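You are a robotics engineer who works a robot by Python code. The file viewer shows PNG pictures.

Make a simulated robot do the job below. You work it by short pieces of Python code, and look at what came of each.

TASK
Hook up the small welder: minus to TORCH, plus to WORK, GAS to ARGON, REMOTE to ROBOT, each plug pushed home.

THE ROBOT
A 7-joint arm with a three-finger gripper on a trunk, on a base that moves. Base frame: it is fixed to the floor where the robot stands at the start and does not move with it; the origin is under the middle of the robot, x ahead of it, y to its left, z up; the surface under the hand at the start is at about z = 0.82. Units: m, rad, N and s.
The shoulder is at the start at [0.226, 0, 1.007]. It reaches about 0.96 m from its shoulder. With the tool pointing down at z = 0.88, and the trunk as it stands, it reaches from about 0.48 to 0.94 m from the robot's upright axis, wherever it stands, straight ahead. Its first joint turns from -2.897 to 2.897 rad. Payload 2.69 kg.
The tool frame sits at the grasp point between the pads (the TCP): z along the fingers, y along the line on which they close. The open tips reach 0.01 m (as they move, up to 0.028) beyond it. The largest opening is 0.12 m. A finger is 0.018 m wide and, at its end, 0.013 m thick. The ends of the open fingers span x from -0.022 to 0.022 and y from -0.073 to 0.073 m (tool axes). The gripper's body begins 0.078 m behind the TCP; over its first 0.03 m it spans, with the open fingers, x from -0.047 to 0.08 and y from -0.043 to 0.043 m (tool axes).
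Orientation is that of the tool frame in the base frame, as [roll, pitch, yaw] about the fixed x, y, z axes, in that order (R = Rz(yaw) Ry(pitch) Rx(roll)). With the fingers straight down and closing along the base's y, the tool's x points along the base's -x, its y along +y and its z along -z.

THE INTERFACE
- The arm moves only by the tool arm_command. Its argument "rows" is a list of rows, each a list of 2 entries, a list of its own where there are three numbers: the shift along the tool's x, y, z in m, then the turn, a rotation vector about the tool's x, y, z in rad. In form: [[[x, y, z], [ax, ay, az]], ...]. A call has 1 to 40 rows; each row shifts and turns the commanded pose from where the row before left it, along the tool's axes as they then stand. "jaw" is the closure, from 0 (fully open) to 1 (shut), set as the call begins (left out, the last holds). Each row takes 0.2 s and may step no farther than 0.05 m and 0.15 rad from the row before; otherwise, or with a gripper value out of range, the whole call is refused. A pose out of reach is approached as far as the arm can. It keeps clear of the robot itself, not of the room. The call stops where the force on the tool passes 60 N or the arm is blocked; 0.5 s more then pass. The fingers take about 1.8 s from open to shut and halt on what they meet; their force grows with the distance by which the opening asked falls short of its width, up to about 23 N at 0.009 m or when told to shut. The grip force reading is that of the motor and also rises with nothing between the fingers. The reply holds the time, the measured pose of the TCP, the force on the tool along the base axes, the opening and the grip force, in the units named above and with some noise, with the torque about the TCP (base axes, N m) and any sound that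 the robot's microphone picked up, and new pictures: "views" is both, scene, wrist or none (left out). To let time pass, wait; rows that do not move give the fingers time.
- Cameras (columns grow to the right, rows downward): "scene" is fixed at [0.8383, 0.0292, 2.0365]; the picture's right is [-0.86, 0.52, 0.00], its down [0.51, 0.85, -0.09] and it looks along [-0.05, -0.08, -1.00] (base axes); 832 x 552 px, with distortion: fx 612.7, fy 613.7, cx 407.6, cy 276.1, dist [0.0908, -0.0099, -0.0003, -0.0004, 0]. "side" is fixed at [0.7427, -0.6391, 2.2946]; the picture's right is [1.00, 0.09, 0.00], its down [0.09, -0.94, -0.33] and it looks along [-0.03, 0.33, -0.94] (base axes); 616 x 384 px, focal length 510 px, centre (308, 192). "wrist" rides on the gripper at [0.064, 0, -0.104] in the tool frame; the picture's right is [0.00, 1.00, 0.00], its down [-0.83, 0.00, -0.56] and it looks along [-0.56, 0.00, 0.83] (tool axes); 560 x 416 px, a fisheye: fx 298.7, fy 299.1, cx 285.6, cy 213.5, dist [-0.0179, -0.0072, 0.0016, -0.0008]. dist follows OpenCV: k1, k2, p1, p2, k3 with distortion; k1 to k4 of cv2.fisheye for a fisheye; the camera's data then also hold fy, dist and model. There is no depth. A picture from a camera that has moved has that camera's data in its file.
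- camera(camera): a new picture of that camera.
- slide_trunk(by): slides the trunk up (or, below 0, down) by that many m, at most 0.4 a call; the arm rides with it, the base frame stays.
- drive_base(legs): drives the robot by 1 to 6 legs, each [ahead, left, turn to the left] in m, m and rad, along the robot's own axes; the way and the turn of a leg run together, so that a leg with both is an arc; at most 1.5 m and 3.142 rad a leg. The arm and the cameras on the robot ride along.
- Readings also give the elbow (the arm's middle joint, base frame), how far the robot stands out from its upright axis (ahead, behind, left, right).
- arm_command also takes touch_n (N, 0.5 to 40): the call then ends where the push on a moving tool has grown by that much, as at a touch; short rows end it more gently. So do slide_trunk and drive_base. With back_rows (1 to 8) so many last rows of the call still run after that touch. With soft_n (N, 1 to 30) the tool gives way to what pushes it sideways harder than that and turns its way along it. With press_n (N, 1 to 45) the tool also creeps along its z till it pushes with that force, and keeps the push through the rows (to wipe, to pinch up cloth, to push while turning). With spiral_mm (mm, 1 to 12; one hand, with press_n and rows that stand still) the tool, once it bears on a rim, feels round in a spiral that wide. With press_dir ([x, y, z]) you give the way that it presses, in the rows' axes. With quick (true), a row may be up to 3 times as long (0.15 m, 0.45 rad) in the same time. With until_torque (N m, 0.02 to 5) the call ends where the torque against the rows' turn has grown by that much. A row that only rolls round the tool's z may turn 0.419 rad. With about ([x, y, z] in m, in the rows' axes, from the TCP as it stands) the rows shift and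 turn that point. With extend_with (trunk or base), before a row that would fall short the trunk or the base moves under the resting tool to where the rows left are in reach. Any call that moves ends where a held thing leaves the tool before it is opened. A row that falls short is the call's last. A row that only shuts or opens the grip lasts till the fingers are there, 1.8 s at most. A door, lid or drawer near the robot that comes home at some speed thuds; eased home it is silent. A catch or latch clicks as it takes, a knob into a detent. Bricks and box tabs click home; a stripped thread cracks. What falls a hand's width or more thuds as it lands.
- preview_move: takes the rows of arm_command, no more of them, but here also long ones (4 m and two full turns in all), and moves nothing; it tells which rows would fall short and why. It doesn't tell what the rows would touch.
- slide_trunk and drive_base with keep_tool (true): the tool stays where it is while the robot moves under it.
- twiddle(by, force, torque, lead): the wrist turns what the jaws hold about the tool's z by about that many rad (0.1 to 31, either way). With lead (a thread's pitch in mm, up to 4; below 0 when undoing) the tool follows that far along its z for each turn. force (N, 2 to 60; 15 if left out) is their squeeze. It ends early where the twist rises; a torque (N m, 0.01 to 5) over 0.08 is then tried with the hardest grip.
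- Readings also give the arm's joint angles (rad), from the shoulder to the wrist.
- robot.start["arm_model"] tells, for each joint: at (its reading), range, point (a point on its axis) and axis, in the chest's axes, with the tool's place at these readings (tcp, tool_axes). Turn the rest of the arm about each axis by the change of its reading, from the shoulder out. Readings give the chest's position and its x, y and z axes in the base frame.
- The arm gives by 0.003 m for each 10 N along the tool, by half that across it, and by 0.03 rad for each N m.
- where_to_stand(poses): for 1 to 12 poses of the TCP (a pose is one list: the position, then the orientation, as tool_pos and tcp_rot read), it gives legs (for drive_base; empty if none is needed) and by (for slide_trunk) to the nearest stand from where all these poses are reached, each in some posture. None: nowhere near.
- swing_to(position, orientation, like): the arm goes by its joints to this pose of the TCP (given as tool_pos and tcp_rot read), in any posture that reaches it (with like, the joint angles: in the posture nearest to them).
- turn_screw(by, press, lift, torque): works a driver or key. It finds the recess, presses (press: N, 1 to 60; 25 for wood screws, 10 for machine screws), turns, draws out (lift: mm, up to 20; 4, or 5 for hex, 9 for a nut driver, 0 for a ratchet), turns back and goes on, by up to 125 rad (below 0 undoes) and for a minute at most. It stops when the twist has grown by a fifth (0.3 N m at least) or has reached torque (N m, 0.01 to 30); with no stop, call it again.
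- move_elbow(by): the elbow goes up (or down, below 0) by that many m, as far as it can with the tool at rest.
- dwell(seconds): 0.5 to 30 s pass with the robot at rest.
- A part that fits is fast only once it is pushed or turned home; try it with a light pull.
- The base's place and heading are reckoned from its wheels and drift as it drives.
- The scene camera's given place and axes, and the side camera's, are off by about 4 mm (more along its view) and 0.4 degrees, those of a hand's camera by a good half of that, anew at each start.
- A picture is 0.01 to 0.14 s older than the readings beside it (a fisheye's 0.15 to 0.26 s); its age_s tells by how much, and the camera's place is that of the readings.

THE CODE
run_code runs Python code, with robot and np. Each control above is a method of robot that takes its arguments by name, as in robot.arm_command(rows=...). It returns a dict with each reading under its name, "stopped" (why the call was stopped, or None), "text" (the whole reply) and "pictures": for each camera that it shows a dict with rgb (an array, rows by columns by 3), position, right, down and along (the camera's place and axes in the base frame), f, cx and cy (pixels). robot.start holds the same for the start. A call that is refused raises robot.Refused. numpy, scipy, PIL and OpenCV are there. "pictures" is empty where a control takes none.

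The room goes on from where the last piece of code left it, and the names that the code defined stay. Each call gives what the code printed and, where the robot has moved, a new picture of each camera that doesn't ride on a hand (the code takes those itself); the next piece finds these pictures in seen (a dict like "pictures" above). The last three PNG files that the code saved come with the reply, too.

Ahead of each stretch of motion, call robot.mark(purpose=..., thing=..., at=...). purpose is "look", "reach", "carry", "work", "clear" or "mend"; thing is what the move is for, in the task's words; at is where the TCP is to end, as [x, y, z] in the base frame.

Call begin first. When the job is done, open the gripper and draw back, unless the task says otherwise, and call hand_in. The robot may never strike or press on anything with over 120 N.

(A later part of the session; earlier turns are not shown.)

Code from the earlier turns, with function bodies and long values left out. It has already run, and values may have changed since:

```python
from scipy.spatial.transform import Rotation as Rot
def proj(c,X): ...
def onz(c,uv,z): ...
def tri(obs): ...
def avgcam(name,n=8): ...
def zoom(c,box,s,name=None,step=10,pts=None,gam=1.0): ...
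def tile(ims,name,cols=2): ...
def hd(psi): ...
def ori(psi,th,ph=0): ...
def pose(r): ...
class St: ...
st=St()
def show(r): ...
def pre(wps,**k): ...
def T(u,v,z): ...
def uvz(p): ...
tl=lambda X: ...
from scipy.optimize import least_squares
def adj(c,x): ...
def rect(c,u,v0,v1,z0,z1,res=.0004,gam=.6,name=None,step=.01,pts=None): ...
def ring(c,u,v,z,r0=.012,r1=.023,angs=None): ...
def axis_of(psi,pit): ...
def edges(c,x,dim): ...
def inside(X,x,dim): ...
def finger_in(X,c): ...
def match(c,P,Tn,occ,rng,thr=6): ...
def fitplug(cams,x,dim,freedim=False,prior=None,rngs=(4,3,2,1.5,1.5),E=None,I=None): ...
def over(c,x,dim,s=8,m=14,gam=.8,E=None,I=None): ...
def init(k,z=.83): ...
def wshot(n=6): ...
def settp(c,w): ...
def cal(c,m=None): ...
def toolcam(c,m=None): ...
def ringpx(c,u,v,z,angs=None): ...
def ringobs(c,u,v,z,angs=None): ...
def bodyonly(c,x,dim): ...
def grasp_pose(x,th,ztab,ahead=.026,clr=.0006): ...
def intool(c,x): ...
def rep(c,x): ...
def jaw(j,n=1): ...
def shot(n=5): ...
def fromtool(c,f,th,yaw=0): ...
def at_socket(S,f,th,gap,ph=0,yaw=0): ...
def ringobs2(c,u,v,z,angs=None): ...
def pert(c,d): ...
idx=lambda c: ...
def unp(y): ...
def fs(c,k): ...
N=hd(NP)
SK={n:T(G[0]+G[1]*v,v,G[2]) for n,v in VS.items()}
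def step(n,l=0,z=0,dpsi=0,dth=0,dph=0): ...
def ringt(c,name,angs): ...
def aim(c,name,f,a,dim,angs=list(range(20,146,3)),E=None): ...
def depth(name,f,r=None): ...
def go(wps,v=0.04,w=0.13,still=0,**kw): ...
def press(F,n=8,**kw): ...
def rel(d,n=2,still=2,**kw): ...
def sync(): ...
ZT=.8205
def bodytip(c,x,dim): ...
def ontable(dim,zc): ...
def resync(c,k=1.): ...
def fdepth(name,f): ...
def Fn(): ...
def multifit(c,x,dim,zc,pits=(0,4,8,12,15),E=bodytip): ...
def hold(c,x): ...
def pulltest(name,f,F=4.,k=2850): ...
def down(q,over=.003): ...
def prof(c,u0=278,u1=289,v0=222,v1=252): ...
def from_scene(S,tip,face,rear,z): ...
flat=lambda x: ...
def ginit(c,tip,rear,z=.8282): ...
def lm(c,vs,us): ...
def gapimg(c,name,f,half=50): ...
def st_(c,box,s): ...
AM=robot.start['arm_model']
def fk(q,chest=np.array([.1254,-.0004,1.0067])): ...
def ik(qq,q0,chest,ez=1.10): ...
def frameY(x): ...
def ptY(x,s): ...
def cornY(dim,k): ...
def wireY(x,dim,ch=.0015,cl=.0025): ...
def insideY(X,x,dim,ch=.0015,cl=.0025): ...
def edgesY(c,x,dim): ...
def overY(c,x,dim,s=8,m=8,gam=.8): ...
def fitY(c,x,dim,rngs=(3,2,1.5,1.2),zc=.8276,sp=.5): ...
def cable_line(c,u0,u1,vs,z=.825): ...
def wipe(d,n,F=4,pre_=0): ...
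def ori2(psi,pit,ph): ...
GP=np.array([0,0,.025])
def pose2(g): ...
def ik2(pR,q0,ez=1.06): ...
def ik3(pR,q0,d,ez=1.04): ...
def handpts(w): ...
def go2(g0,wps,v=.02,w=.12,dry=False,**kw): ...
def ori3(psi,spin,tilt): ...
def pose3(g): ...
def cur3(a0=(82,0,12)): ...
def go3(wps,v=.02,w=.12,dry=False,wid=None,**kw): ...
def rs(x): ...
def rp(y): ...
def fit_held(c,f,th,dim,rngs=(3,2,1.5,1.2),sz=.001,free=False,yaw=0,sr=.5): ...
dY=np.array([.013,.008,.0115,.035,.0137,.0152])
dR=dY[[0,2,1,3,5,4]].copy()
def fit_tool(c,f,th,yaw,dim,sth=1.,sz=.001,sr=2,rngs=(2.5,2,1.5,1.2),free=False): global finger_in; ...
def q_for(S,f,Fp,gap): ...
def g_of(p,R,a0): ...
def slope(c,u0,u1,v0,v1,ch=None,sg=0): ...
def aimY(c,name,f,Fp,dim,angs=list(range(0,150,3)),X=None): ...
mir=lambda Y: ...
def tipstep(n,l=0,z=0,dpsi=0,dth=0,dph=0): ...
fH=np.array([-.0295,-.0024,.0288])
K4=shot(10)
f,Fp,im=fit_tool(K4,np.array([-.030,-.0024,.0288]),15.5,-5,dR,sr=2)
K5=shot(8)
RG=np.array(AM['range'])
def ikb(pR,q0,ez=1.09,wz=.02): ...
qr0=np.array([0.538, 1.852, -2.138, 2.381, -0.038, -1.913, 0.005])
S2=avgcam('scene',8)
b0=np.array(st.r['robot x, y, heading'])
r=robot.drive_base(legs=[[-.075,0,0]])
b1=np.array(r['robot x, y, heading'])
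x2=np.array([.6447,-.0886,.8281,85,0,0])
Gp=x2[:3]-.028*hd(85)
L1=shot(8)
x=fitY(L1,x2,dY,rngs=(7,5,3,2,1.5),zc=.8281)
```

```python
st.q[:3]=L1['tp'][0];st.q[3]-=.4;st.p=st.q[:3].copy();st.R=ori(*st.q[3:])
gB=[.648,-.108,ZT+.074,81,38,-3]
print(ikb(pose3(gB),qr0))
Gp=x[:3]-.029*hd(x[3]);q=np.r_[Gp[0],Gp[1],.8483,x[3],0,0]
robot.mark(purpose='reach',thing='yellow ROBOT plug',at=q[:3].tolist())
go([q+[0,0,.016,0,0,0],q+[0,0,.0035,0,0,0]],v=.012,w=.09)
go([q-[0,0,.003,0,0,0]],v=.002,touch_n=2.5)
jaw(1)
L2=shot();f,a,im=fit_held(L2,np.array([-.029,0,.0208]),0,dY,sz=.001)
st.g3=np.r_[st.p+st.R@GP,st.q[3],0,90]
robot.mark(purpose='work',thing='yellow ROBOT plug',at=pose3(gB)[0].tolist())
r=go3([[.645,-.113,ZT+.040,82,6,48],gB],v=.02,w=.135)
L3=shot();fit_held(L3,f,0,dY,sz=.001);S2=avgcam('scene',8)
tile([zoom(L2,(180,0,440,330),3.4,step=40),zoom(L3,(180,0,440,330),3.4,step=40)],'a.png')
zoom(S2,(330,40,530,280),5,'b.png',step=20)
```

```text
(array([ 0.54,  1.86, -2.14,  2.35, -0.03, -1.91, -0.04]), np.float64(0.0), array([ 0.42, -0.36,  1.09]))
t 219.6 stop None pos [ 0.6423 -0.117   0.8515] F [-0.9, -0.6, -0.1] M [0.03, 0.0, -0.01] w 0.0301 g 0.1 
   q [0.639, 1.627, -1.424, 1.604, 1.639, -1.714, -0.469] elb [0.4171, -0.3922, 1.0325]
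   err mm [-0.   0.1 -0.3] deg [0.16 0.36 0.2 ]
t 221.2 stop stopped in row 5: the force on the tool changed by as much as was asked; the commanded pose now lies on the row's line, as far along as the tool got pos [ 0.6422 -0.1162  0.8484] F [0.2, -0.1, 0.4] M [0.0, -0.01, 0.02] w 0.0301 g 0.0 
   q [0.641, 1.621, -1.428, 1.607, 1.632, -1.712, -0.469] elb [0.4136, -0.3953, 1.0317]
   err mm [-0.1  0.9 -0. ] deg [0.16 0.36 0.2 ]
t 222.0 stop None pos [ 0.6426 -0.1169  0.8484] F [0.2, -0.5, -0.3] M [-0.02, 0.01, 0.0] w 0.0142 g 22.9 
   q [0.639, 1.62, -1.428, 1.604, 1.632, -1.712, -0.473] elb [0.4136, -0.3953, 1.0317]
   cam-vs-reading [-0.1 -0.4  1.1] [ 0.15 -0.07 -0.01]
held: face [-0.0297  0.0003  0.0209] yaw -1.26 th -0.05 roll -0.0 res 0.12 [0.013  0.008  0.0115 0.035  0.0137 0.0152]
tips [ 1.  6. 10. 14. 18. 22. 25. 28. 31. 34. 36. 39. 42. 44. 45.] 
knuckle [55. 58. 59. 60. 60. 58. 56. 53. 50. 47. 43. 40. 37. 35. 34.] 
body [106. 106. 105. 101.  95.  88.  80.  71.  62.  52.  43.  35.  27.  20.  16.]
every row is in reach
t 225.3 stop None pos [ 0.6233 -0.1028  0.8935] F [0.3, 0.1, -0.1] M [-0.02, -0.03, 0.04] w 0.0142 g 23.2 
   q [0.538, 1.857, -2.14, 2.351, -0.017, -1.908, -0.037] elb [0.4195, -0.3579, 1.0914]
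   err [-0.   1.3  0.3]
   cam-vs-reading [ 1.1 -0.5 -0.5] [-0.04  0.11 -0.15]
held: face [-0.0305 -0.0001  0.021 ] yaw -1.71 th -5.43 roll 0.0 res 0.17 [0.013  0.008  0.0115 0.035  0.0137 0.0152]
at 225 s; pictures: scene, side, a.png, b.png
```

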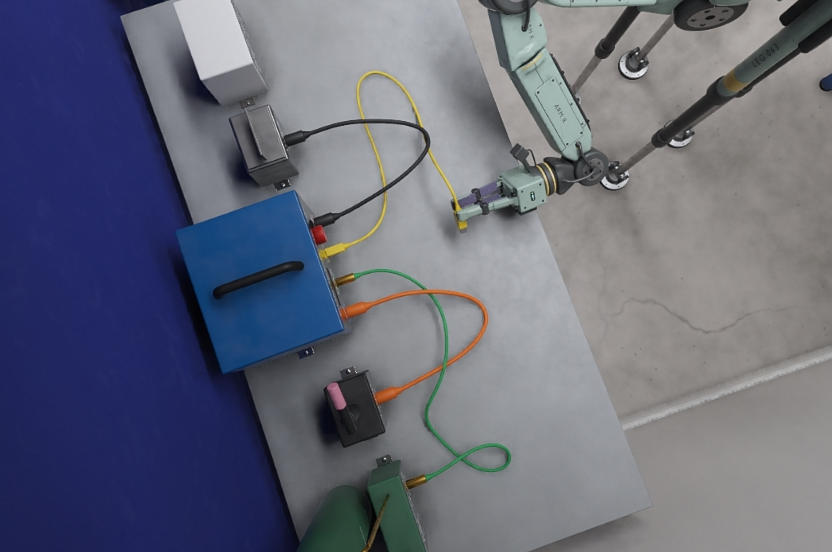

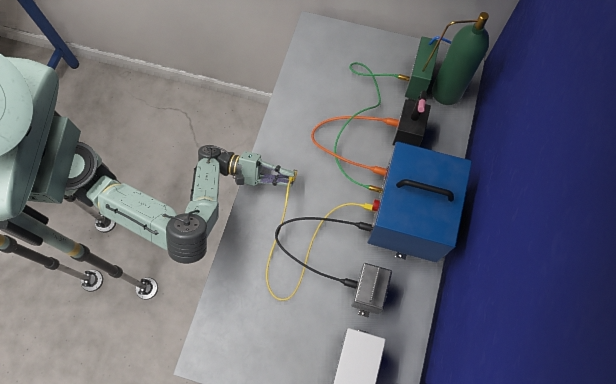

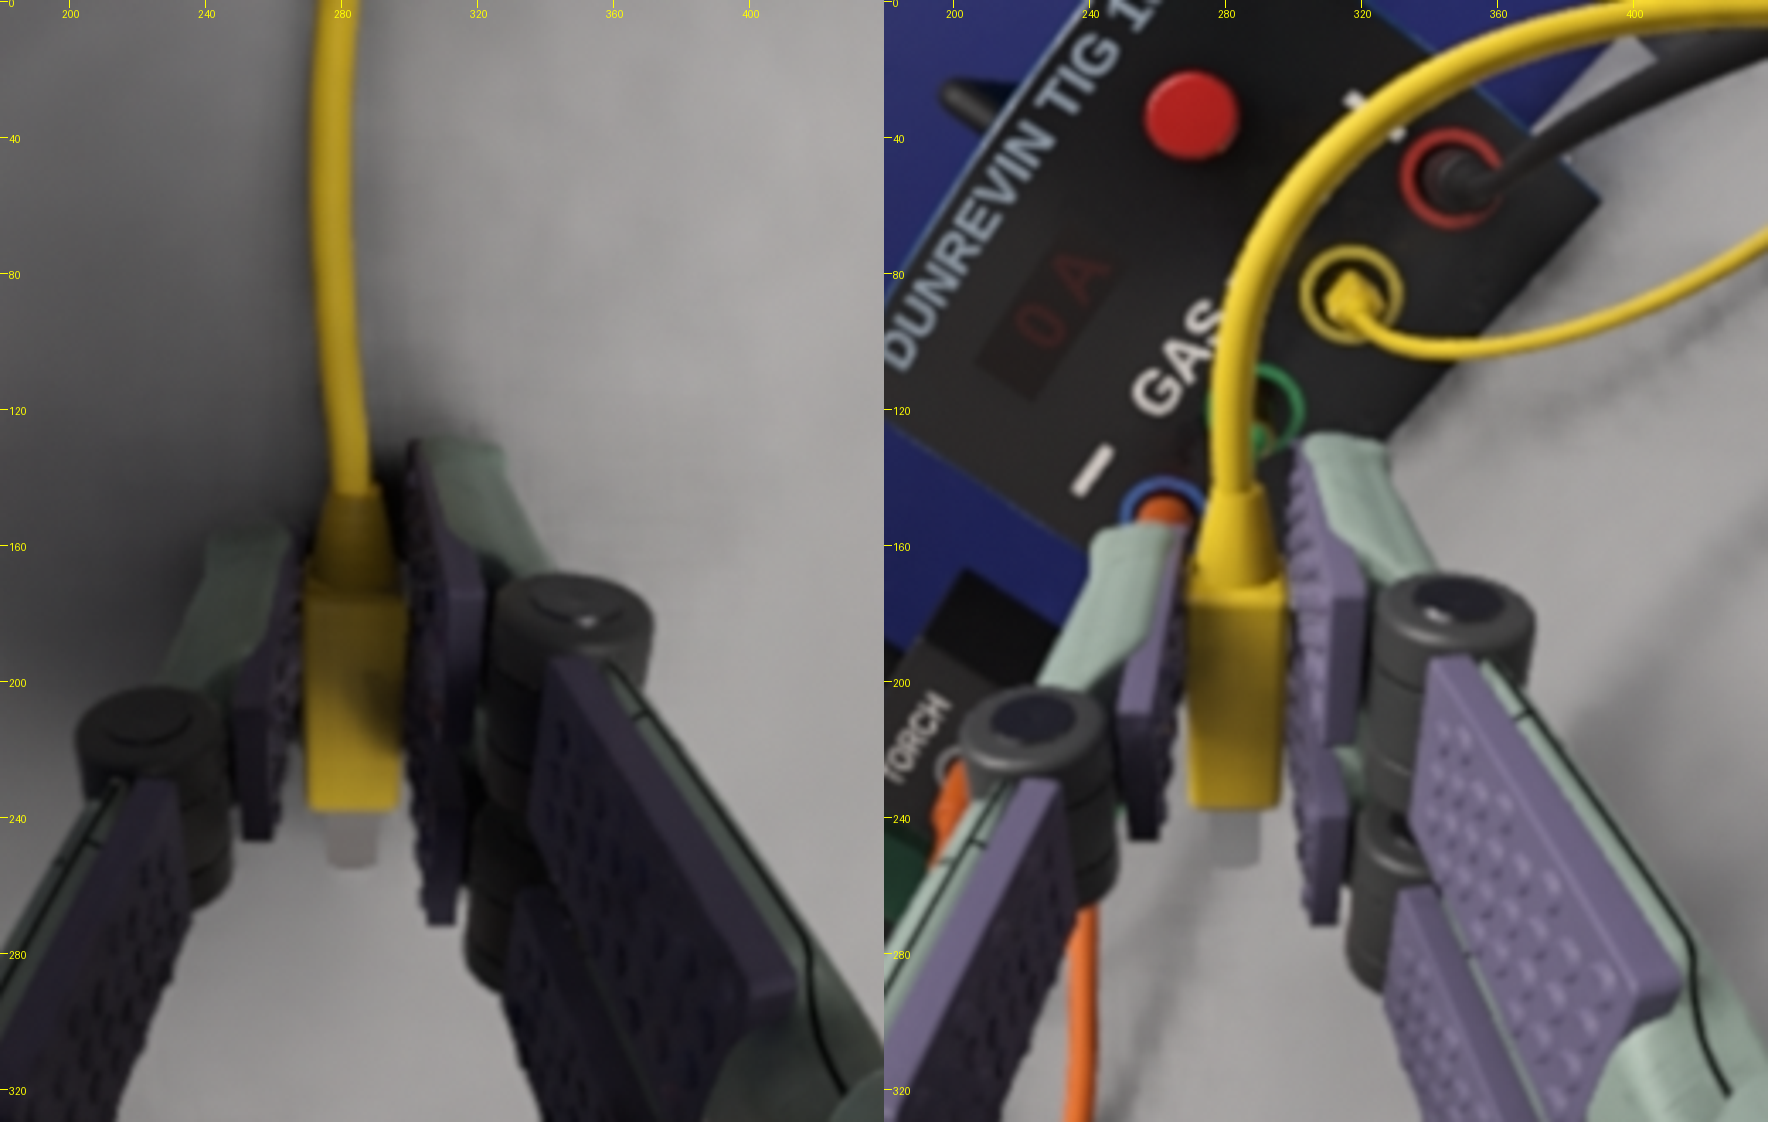

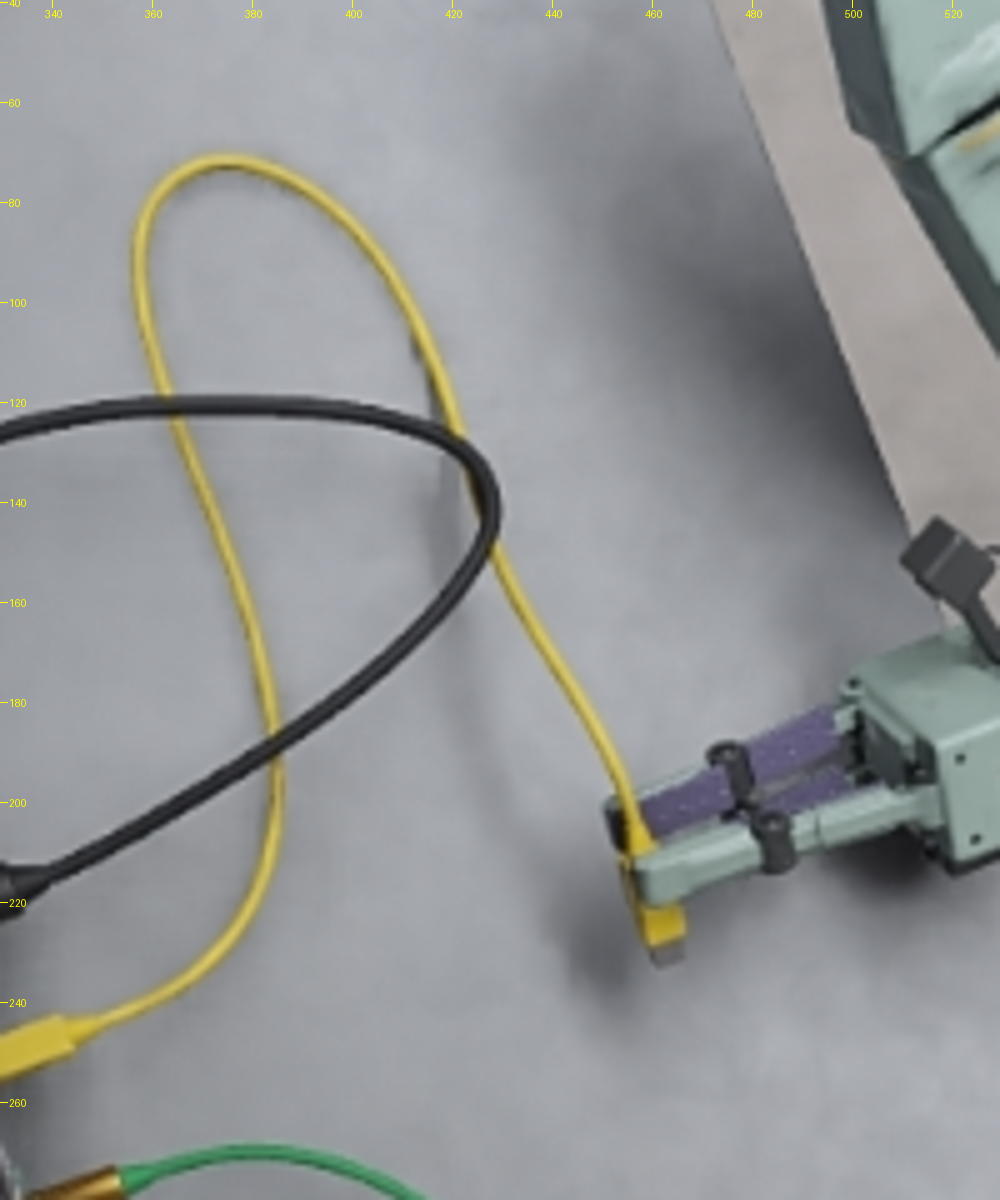

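```python
robot.mark(purpose='work',thing='yellow ROBOT plug',at=st.p.tolist())
jaw(1-.031/.12,4)
L4=shot(8);S2=avgcam('scene',10)
zoom(L4,(180,0,440,330),3.6,'a.png',step=40)
zoom(S2,(425,165,505,255),13,'b.png',step=20)
```

```text
t 226.7 stop None pos [ 0.6233 -0.1028  0.8936] F [0.4, 0.5, 0.1] M [-0.01, 0.02, 0.03] w 0.0314 g 0.5 
   q [0.538, 1.857, -2.14, 2.351, -0.017, -1.906, -0.037] elb [0.4195, -0.3579, 1.0914]
   cam-vs-reading [ 1.  -0.5 -0.5] [-0.02  0.11 -0.14]
at 227 s; pictures: scene, side, a.png, b.png
```

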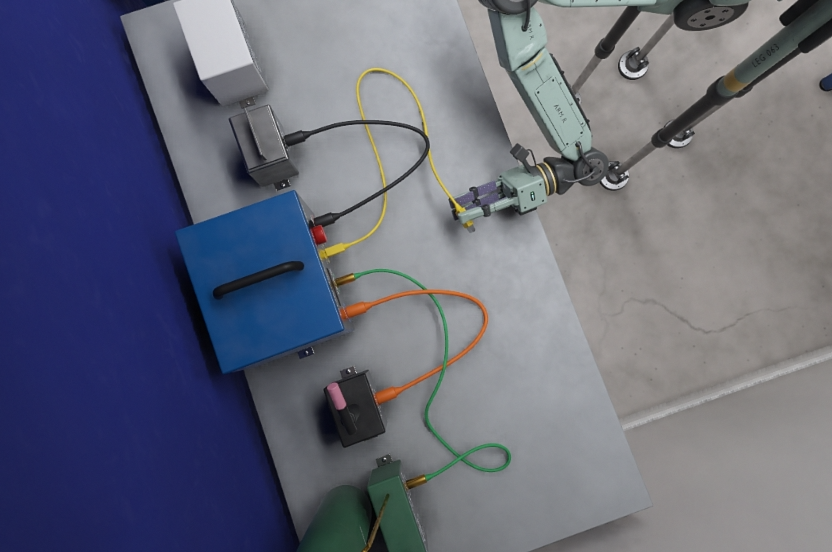

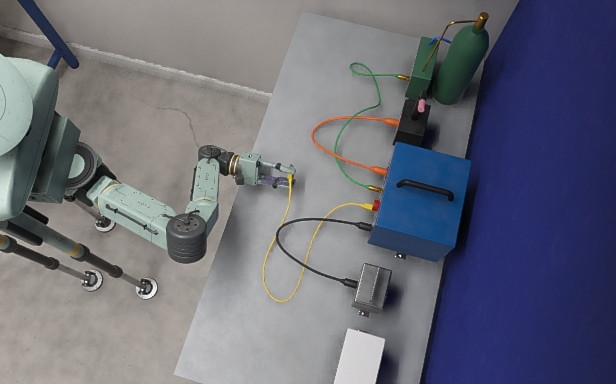

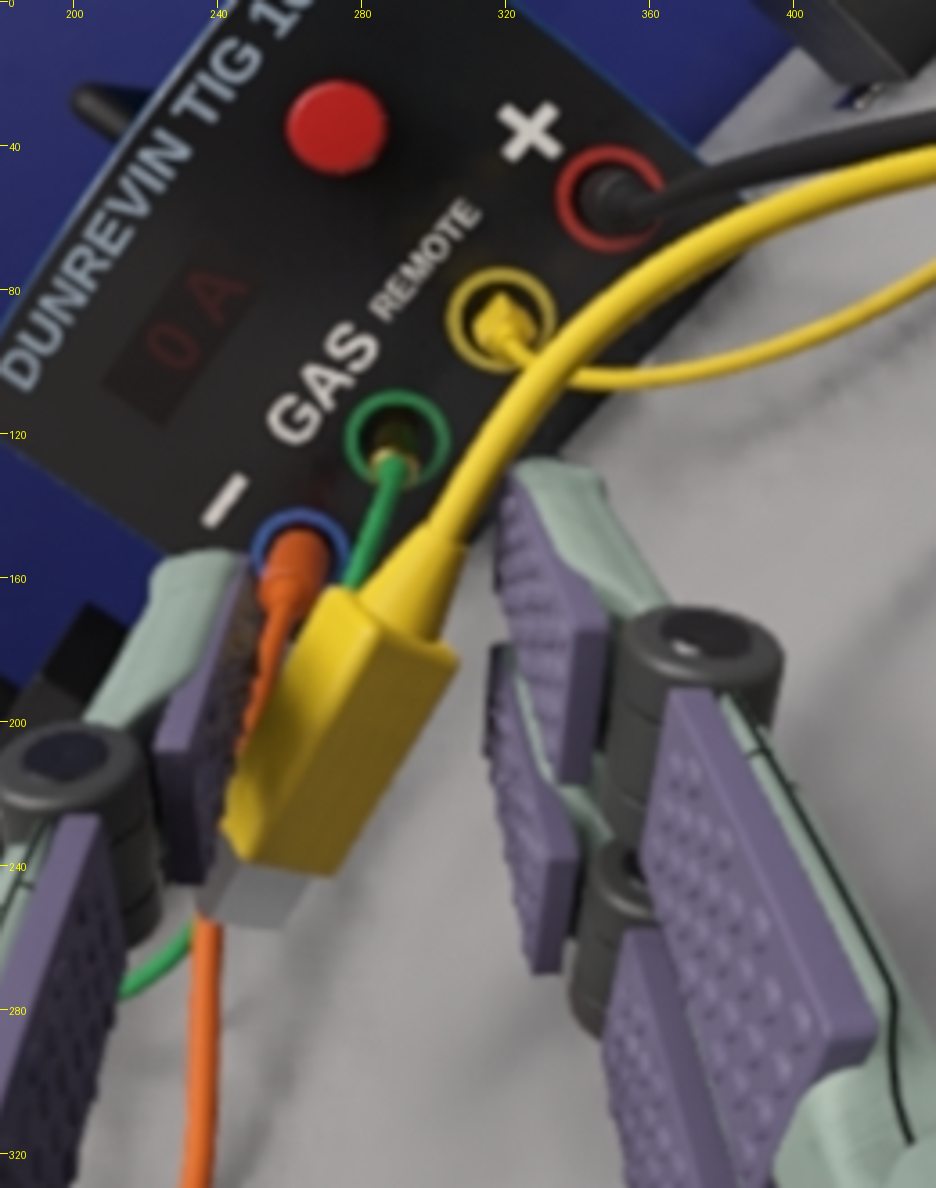

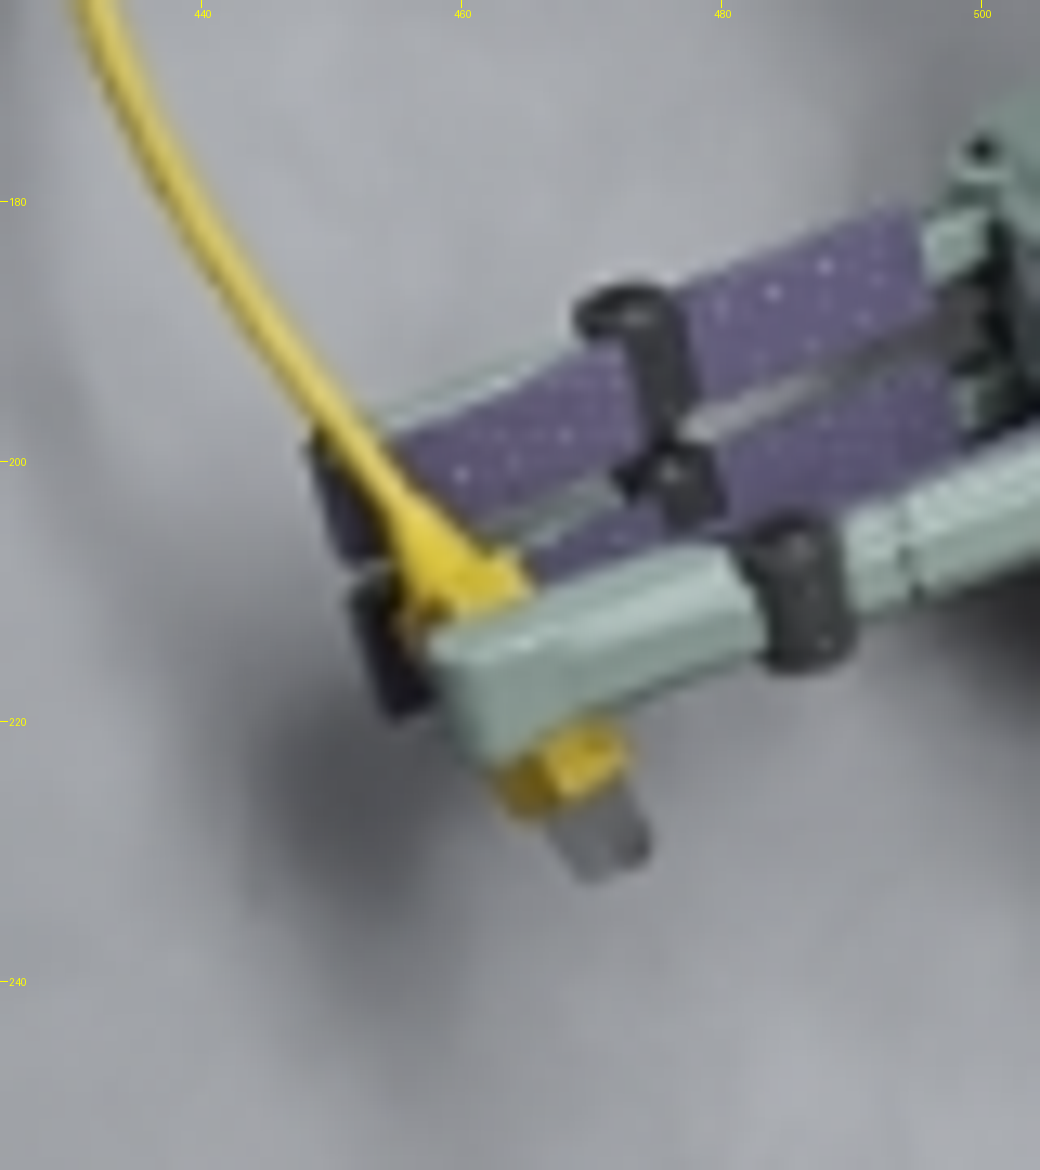

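```python
RC=np.array([.022,.0156,.023]);Xc=st.p+st.R@RC;print(Xc-[0,0,ZT])
ang=(81,-5,-3);Rn=ori3(*ang);Xn=np.r_[Xc[:2],ZT+.052];gC=np.r_[Xn-Rn@RC+Rn@GP,ang];print(gC)
robot.mark(purpose='work',thing='yellow ROBOT plug',at=pose3(gC)[0].tolist())
r=go3([gC],v=.008,w=.09)
L5=shot(8);S2=avgcam('scene',10)
zoom(L5,(180,0,440,330),3.6,'a.png',step=40)
zoom(S2,(425,165,505,255),13,'b.png',step=20)
```

```text
[ 0.6417 -0.1343  0.0751]
[ 0.646  -0.1142  0.89   81.     -5.     -3.    ]
tips [38. 38. 38. 38. 38. 39. 40. 41. 40. 39.] 
knuckle [27. 27. 27. 27. 27. 28. 29. 30. 29. 28.] 
body [16. 15. 15. 15. 15. 16. 17. 19. 17. 17.]
every row is in reach
t 229.1 stop None pos [ 0.623  -0.11    0.8882] F [0.3, 0.8, 0.2] M [0.0, -0.01, 0.0] w 0.0314 g 0.4 
   q [0.684, 1.623, -2.025, 2.36, -0.236, -1.868, 0.445] elb [0.4026, -0.4085, 1.0103]
   err [ 1.6  0.2 -0.5]
   cam-vs-reading [-0.6 -0.2 -0.3] [-0.05  0.11 -0.16]
at 229 s; pictures: scene, side, a.png, b.png
```

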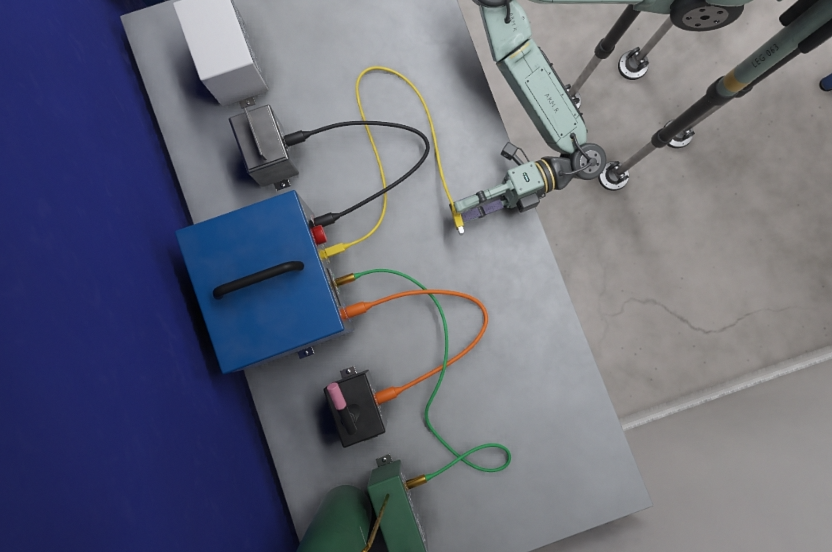

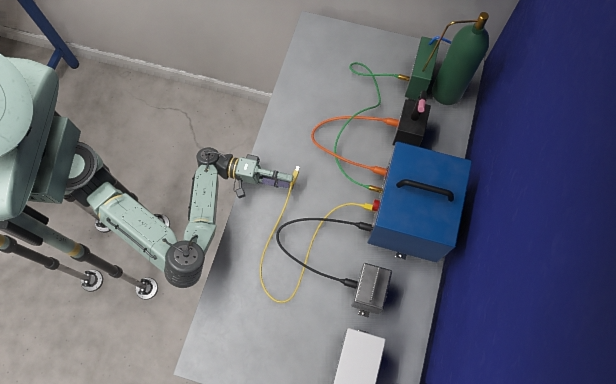

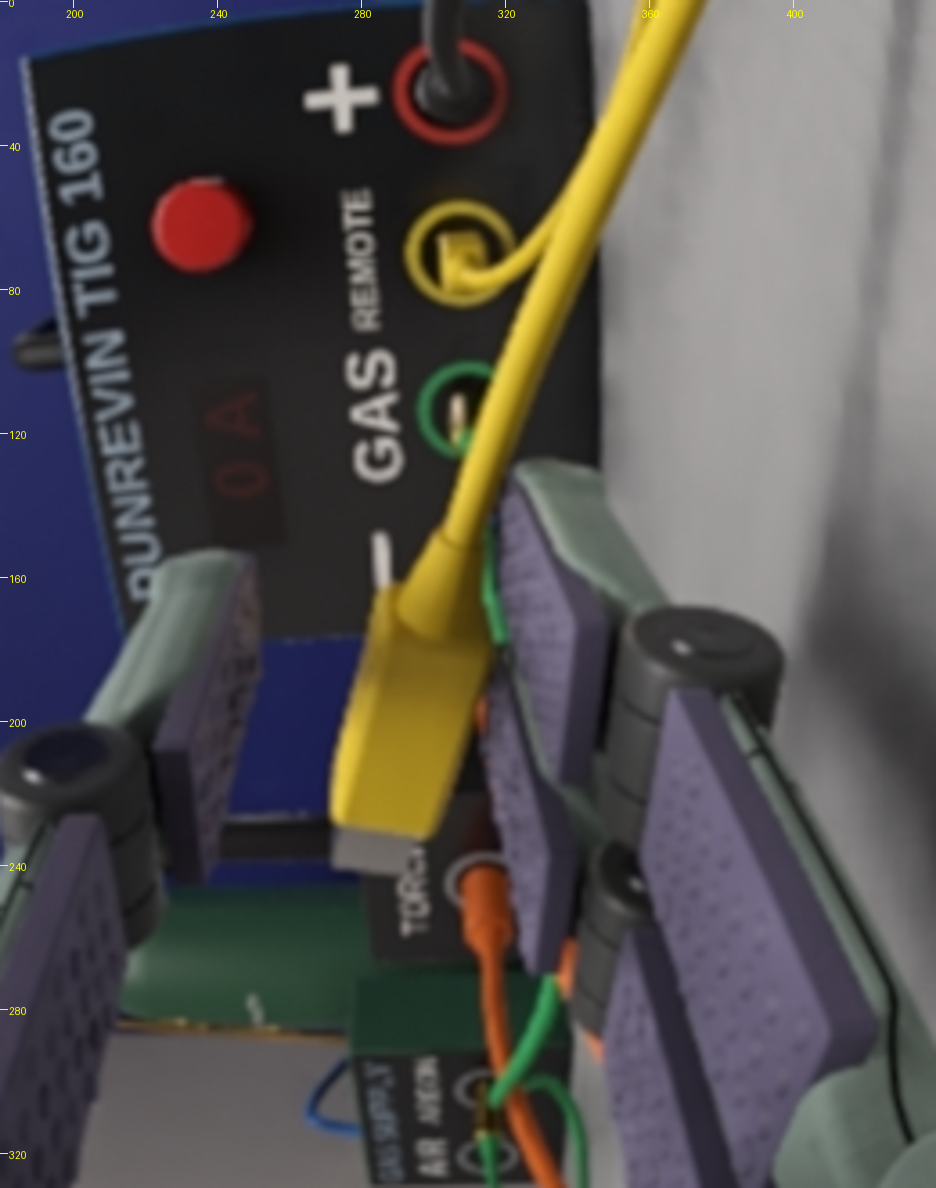

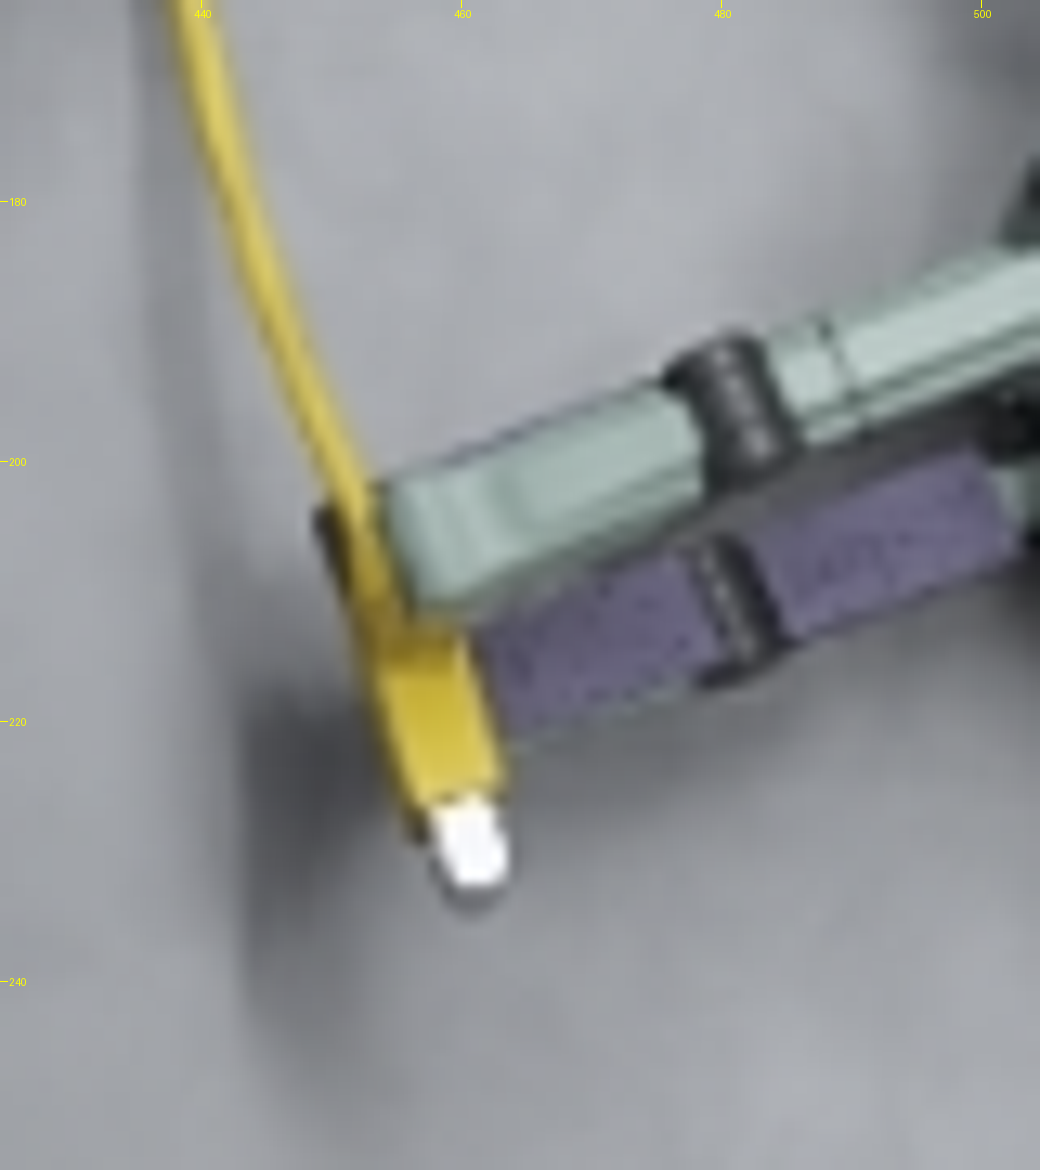

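```python
L5=shot(14);S2=avgcam('scene',16);p,R=L5['tp']
ref=p+R@[.022,.0157,.0275];o2=np.array([448.2,204.0])-proj(S2,ref);print('scene ref off',o2)
for nm,uv,t in[('face top',(459.8,225.6),[-.03,-.006,.03]),('cable',(450.3,200.),[.022,.011,.024]),('rear top',(456.8,215.),[-.008,-.002,.028])]:
    Xf=onz(S2,np.array(uv)-o2,(p+R@t)[2]);print(nm,R.T@(Xf-p))
ims=[]
for z0 in(.027,.030):
    f,Fp,im=fit_tool(L5,np.array([-.031-(z0-.028)*.7,.0015,z0]),7,-11,dR,sr=8,sz=.002,sth=2,rngs=(3,2,1.5,1.2));ims.append(im)
tile(ims+[zoom(S2,(443,195,473,240),18,step=5,gam=.8)],'a.png',3)
```

```text
cam-vs-reading [-0.6 -0.2 -0.3] [-0.05  0.11 -0.16]
scene ref off [-0.437  -1.6658]
face top [-0.0306 -0.006   0.0279]
cable [0.0264 0.0105 0.0217]
rear top [-0.0086 -0.0021  0.0243]
face [-0.0294  0.0012  0.0269] yaw -10.6 th 6.74 roll 2.4 res 0.27 [0.013  0.0115 0.008  0.035  0.0152 0.0137] rear [0.0047 0.0076 0.0228]
face [-0.0316  0.0012  0.0297] yaw -11.13 th 6.75 roll 0.7 res 0.23 [0.013  0.0115 0.008  0.035  0.0152 0.0137] rear [0.0025 0.0079 0.0256]
at 229 s; pictures: a.png
```

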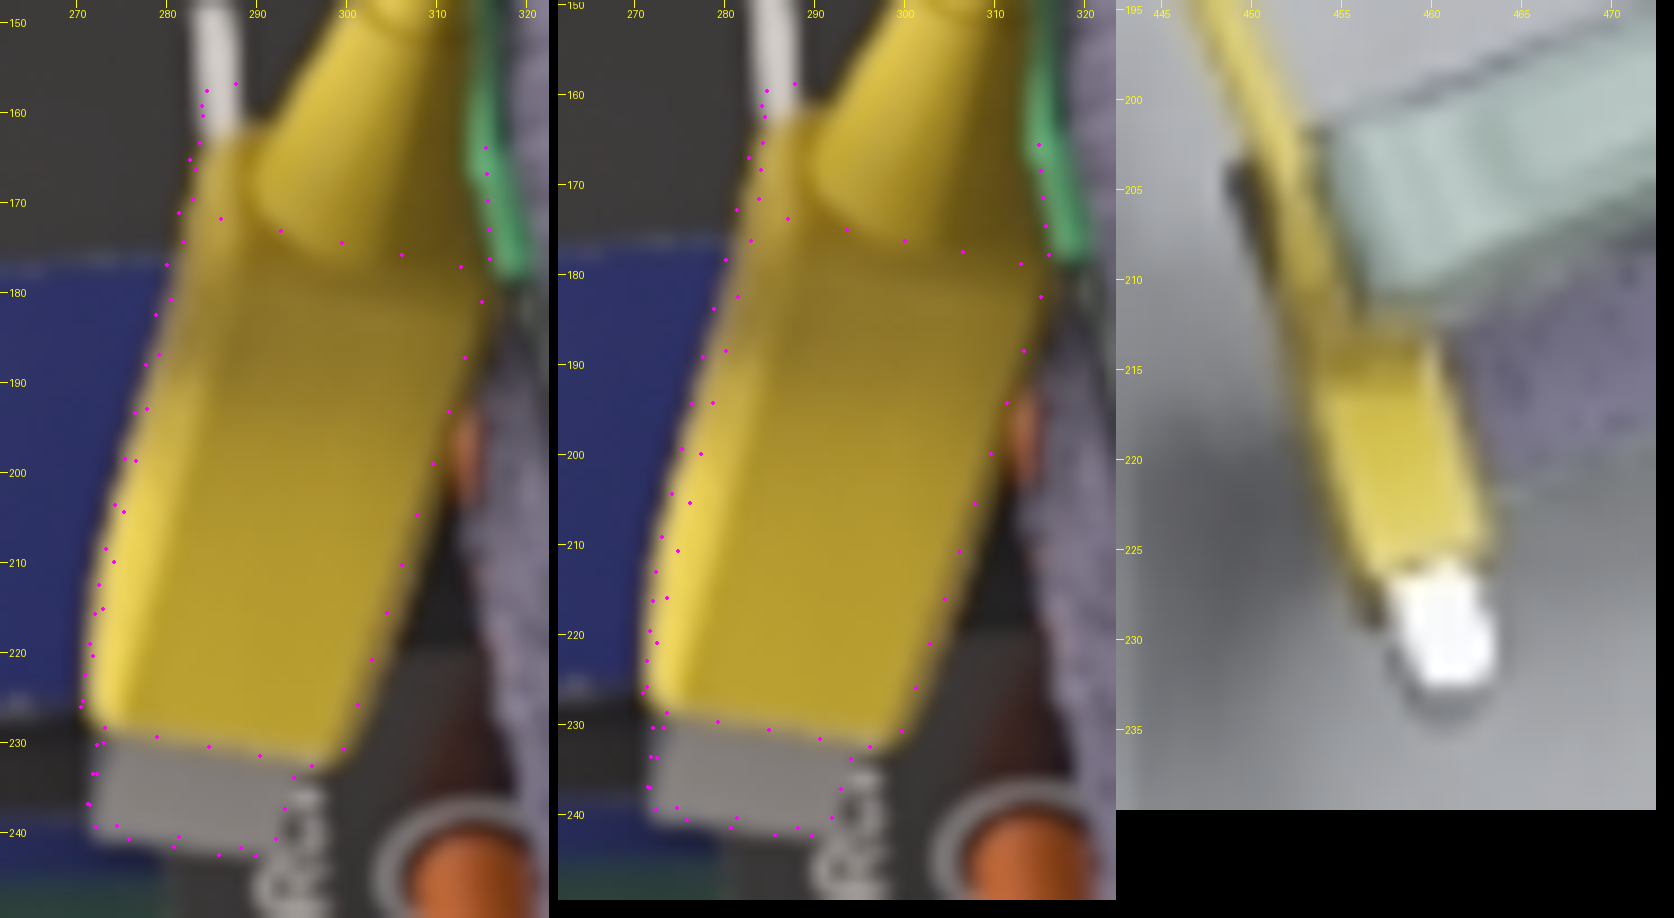

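```python
robot.mark(purpose='reach',thing='yellow ROBOT plug',at=st.p.tolist())
jaw(1)
L6=shot(12);S2=avgcam('scene',16);p,R=L6['tp']
ims=[]
for yw in(-1,-7):
    f,Fp,im=fit_tool(L6,np.array([-.0305,.0005*yw,.028]),7.5,yw,dR,sr=3,sz=.001,sth=1.5,rngs=(3,2,1.5,1.2));ims.append(im)
tile(ims+[zoom(S2,(443,195,473,240),18,step=5,gam=.8)],'a.png',3)
st.g=g_of(st.p,st.R,[81,-5,-93]);print(st.g)
wp1=[[.628,-.155,.935,78,-12,-45],[.590,-.27,1.0,55,-18,-10],[.578,-.39,1.025,18,-20,0]]
go2(st.g,wp1,v=.03,w=.135,dry=True)
```

```text
t 229.8 stop None pos [ 0.6231 -0.1101  0.8882] F [-0.5, -1.1, -0.1] M [-0.01, 0.01, -0.01] w 0.0168 g 22.6 
   q [0.684, 1.623, -2.025, 2.358, -0.236, -1.868, 0.445] elb [0.4026, -0.4085, 1.0103]
   cam-vs-reading [-0.7 -0.2 -0.3] [-0.04  0.12 -0.16]
face [-0.0319 -0.0012  0.028 ] yaw -1.28 th 7.31 roll 0.7 res 0.25 [0.013  0.0115 0.008  0.035  0.0152 0.0137] rear [ 0.0028 -0.0004  0.0235]
face [-0.0317 -0.0036  0.0279] yaw -7.79 th 7.49 roll -0.4 res 0.32 [0.013  0.0115 0.008  0.035  0.0152 0.0137] rear [0.0027 0.0011 0.0234]
[  0.646   -0.1142   0.89    81.2623  -4.9932 -93.0115]
lowest mm [24, 41, 57, 64, 71, 80, 90, 102, 115, 128, 141, 154, 166, 174, 181, 187, 191, 194, 194] body 280 knuckle 244
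every row is in reach
at 230 s; pictures: scene, side, a.png
```

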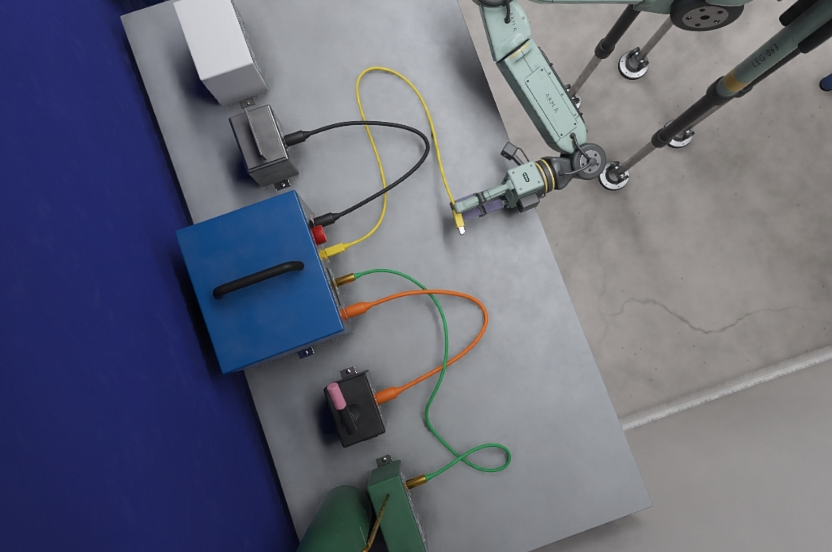

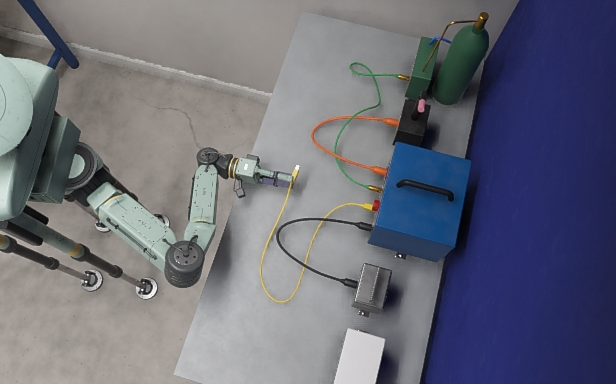

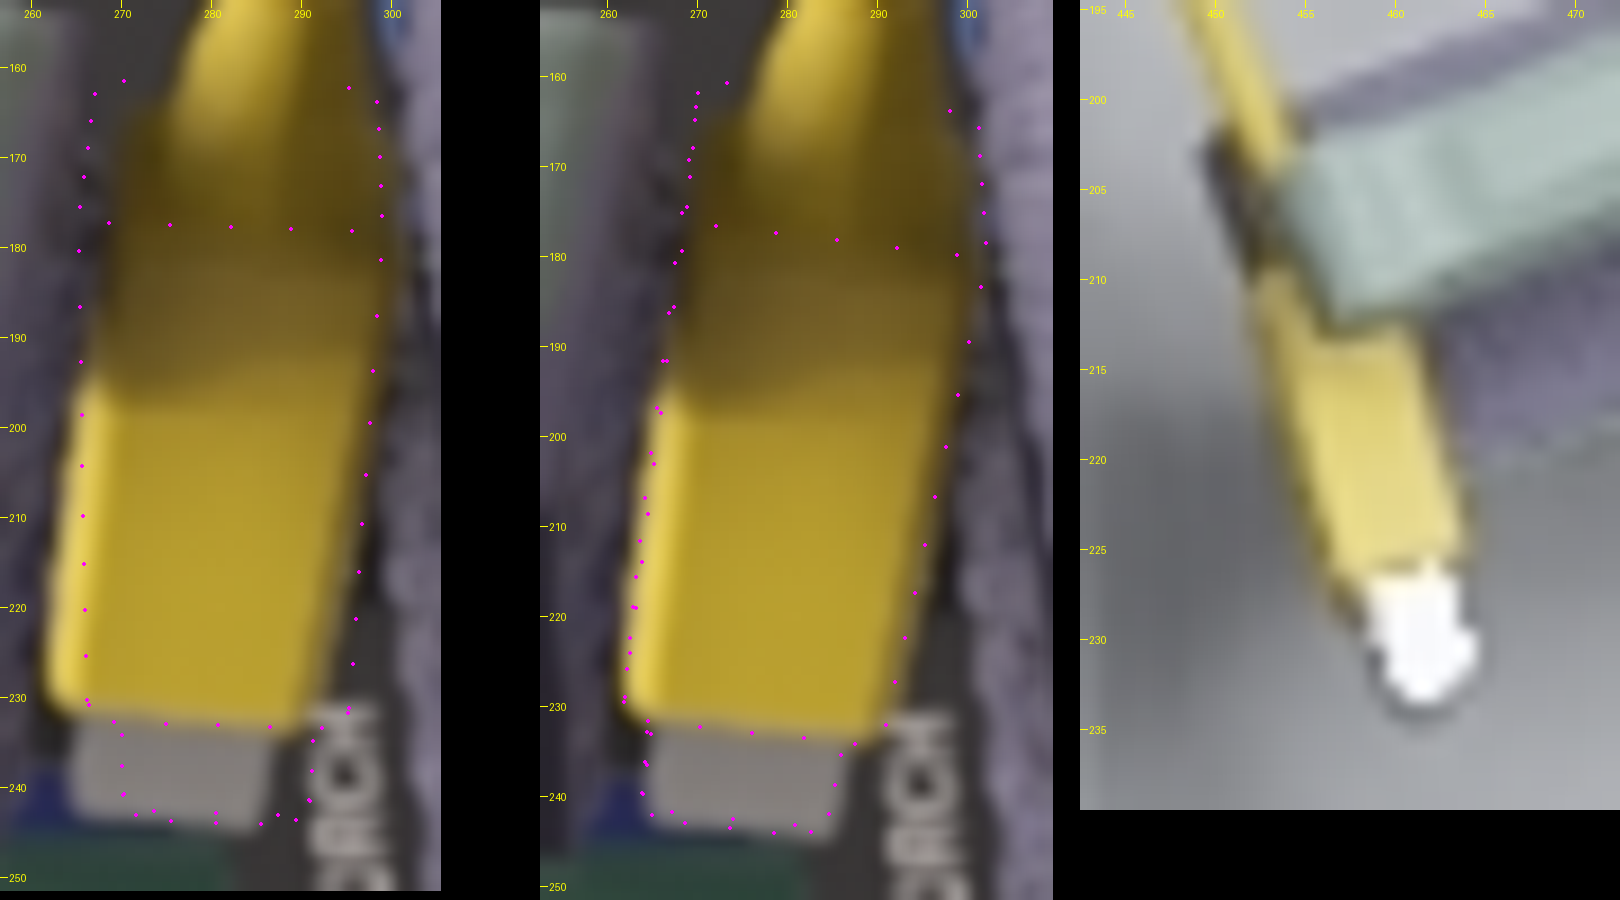

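```python
fH,FH,_=fit_tool(L6,np.array([-.0315,-.0036,.028]),8.5,-7.8,dR,sr=2)
robot.mark(purpose='carry',thing='yellow plug to ROBOT',at=q_for(SK['robot'],fH,FH,.03)[:3].tolist())
r=go2(st.g,wp1,v=.03,w=.135)
M1=shot(4);S2=avgcam('scene',4);fit_tool(M1,fH,8.5,-7.,dR,sr=2)
assert r['gripper_width']>.014 and not r['stopped']
p_,R_=pose(r);b0=np.array(r['robot x, y, heading'])
r=robot.drive_base(legs=[[.075,-.085,0]]);st.r=r;show(r);b1=np.array(r['robot x, y, heading']);print(b0,b1)
M2=shot(6);f,Fp,im=fit_tool(M2,fH,8.5,-7.,dR,sr=2)
zoom(M2,(0,0,560,416),2.4,'a.png',step=40)
zoom(S2,(230,0,560,280),4,'b.png',step=20)
```

```text
face [-0.0319 -0.0037  0.028 ] yaw -7.58 th 8.48 roll -0.0 res 0.39 [0.013  0.0115 0.008  0.035  0.0152 0.0137] rear [0.0024 0.0009 0.0228]
lowest mm [24, 41, 57, 64, 71, 80, 90, 102, 115, 128, 141, 154, 166, 174, 181, 187, 191, 194, 194] body 280 knuckle 244
every row is in reach
t 234.3 stop None pos [ 0.5711 -0.3934  1.0485] F [0.1, 0.4, -0.3] M [0.01, 0.01, 0.0] w 0.0163 g 22.4 
   q [1.349, 1.726, -1.007, 1.752, 1.792, -1.744, 0.188] elb [0.2126, -0.5403, 1.085]
   err [ 1.2 -0.8  0. ]
   cam-vs-reading [0.7 0.4 0.3] [-0.04  0.05  0.11]
face [-0.0315 -0.0039  0.0279] yaw -7.19 th 8.33 roll -0.2 res 0.32 [0.013  0.0115 0.008  0.035  0.0152 0.0137] rear [0.0028 0.0004 0.0228]
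t 235.9 stop None pos [ 0.6442 -0.4745  1.0477] F [0.1, 0.4, -0.2] M [0.0, -0.01, 0.0] w 0.0163 g 22.7 
   q [1.349, 1.726, -1.007, 1.752, 1.792, -1.744, 0.187] elb [0.2852, -0.626, 1.0823]
[-0.1208 -0.2015 -0.003 ] [-0.0457 -0.2866 -0.002 ]
   cam-vs-reading [ 0.4 -0.4 -0.2] [-0.01  0.08  0.11]
face [-0.0317 -0.0026  0.0278] yaw -4.8 th 8.4 roll -1.4 res 0.27 [0.013  0.0115 0.008  0.035  0.0152 0.0137] rear [0.0028 0.0003 0.0227]
at 236 s; pictures: scene, side, a.png, b.png
```

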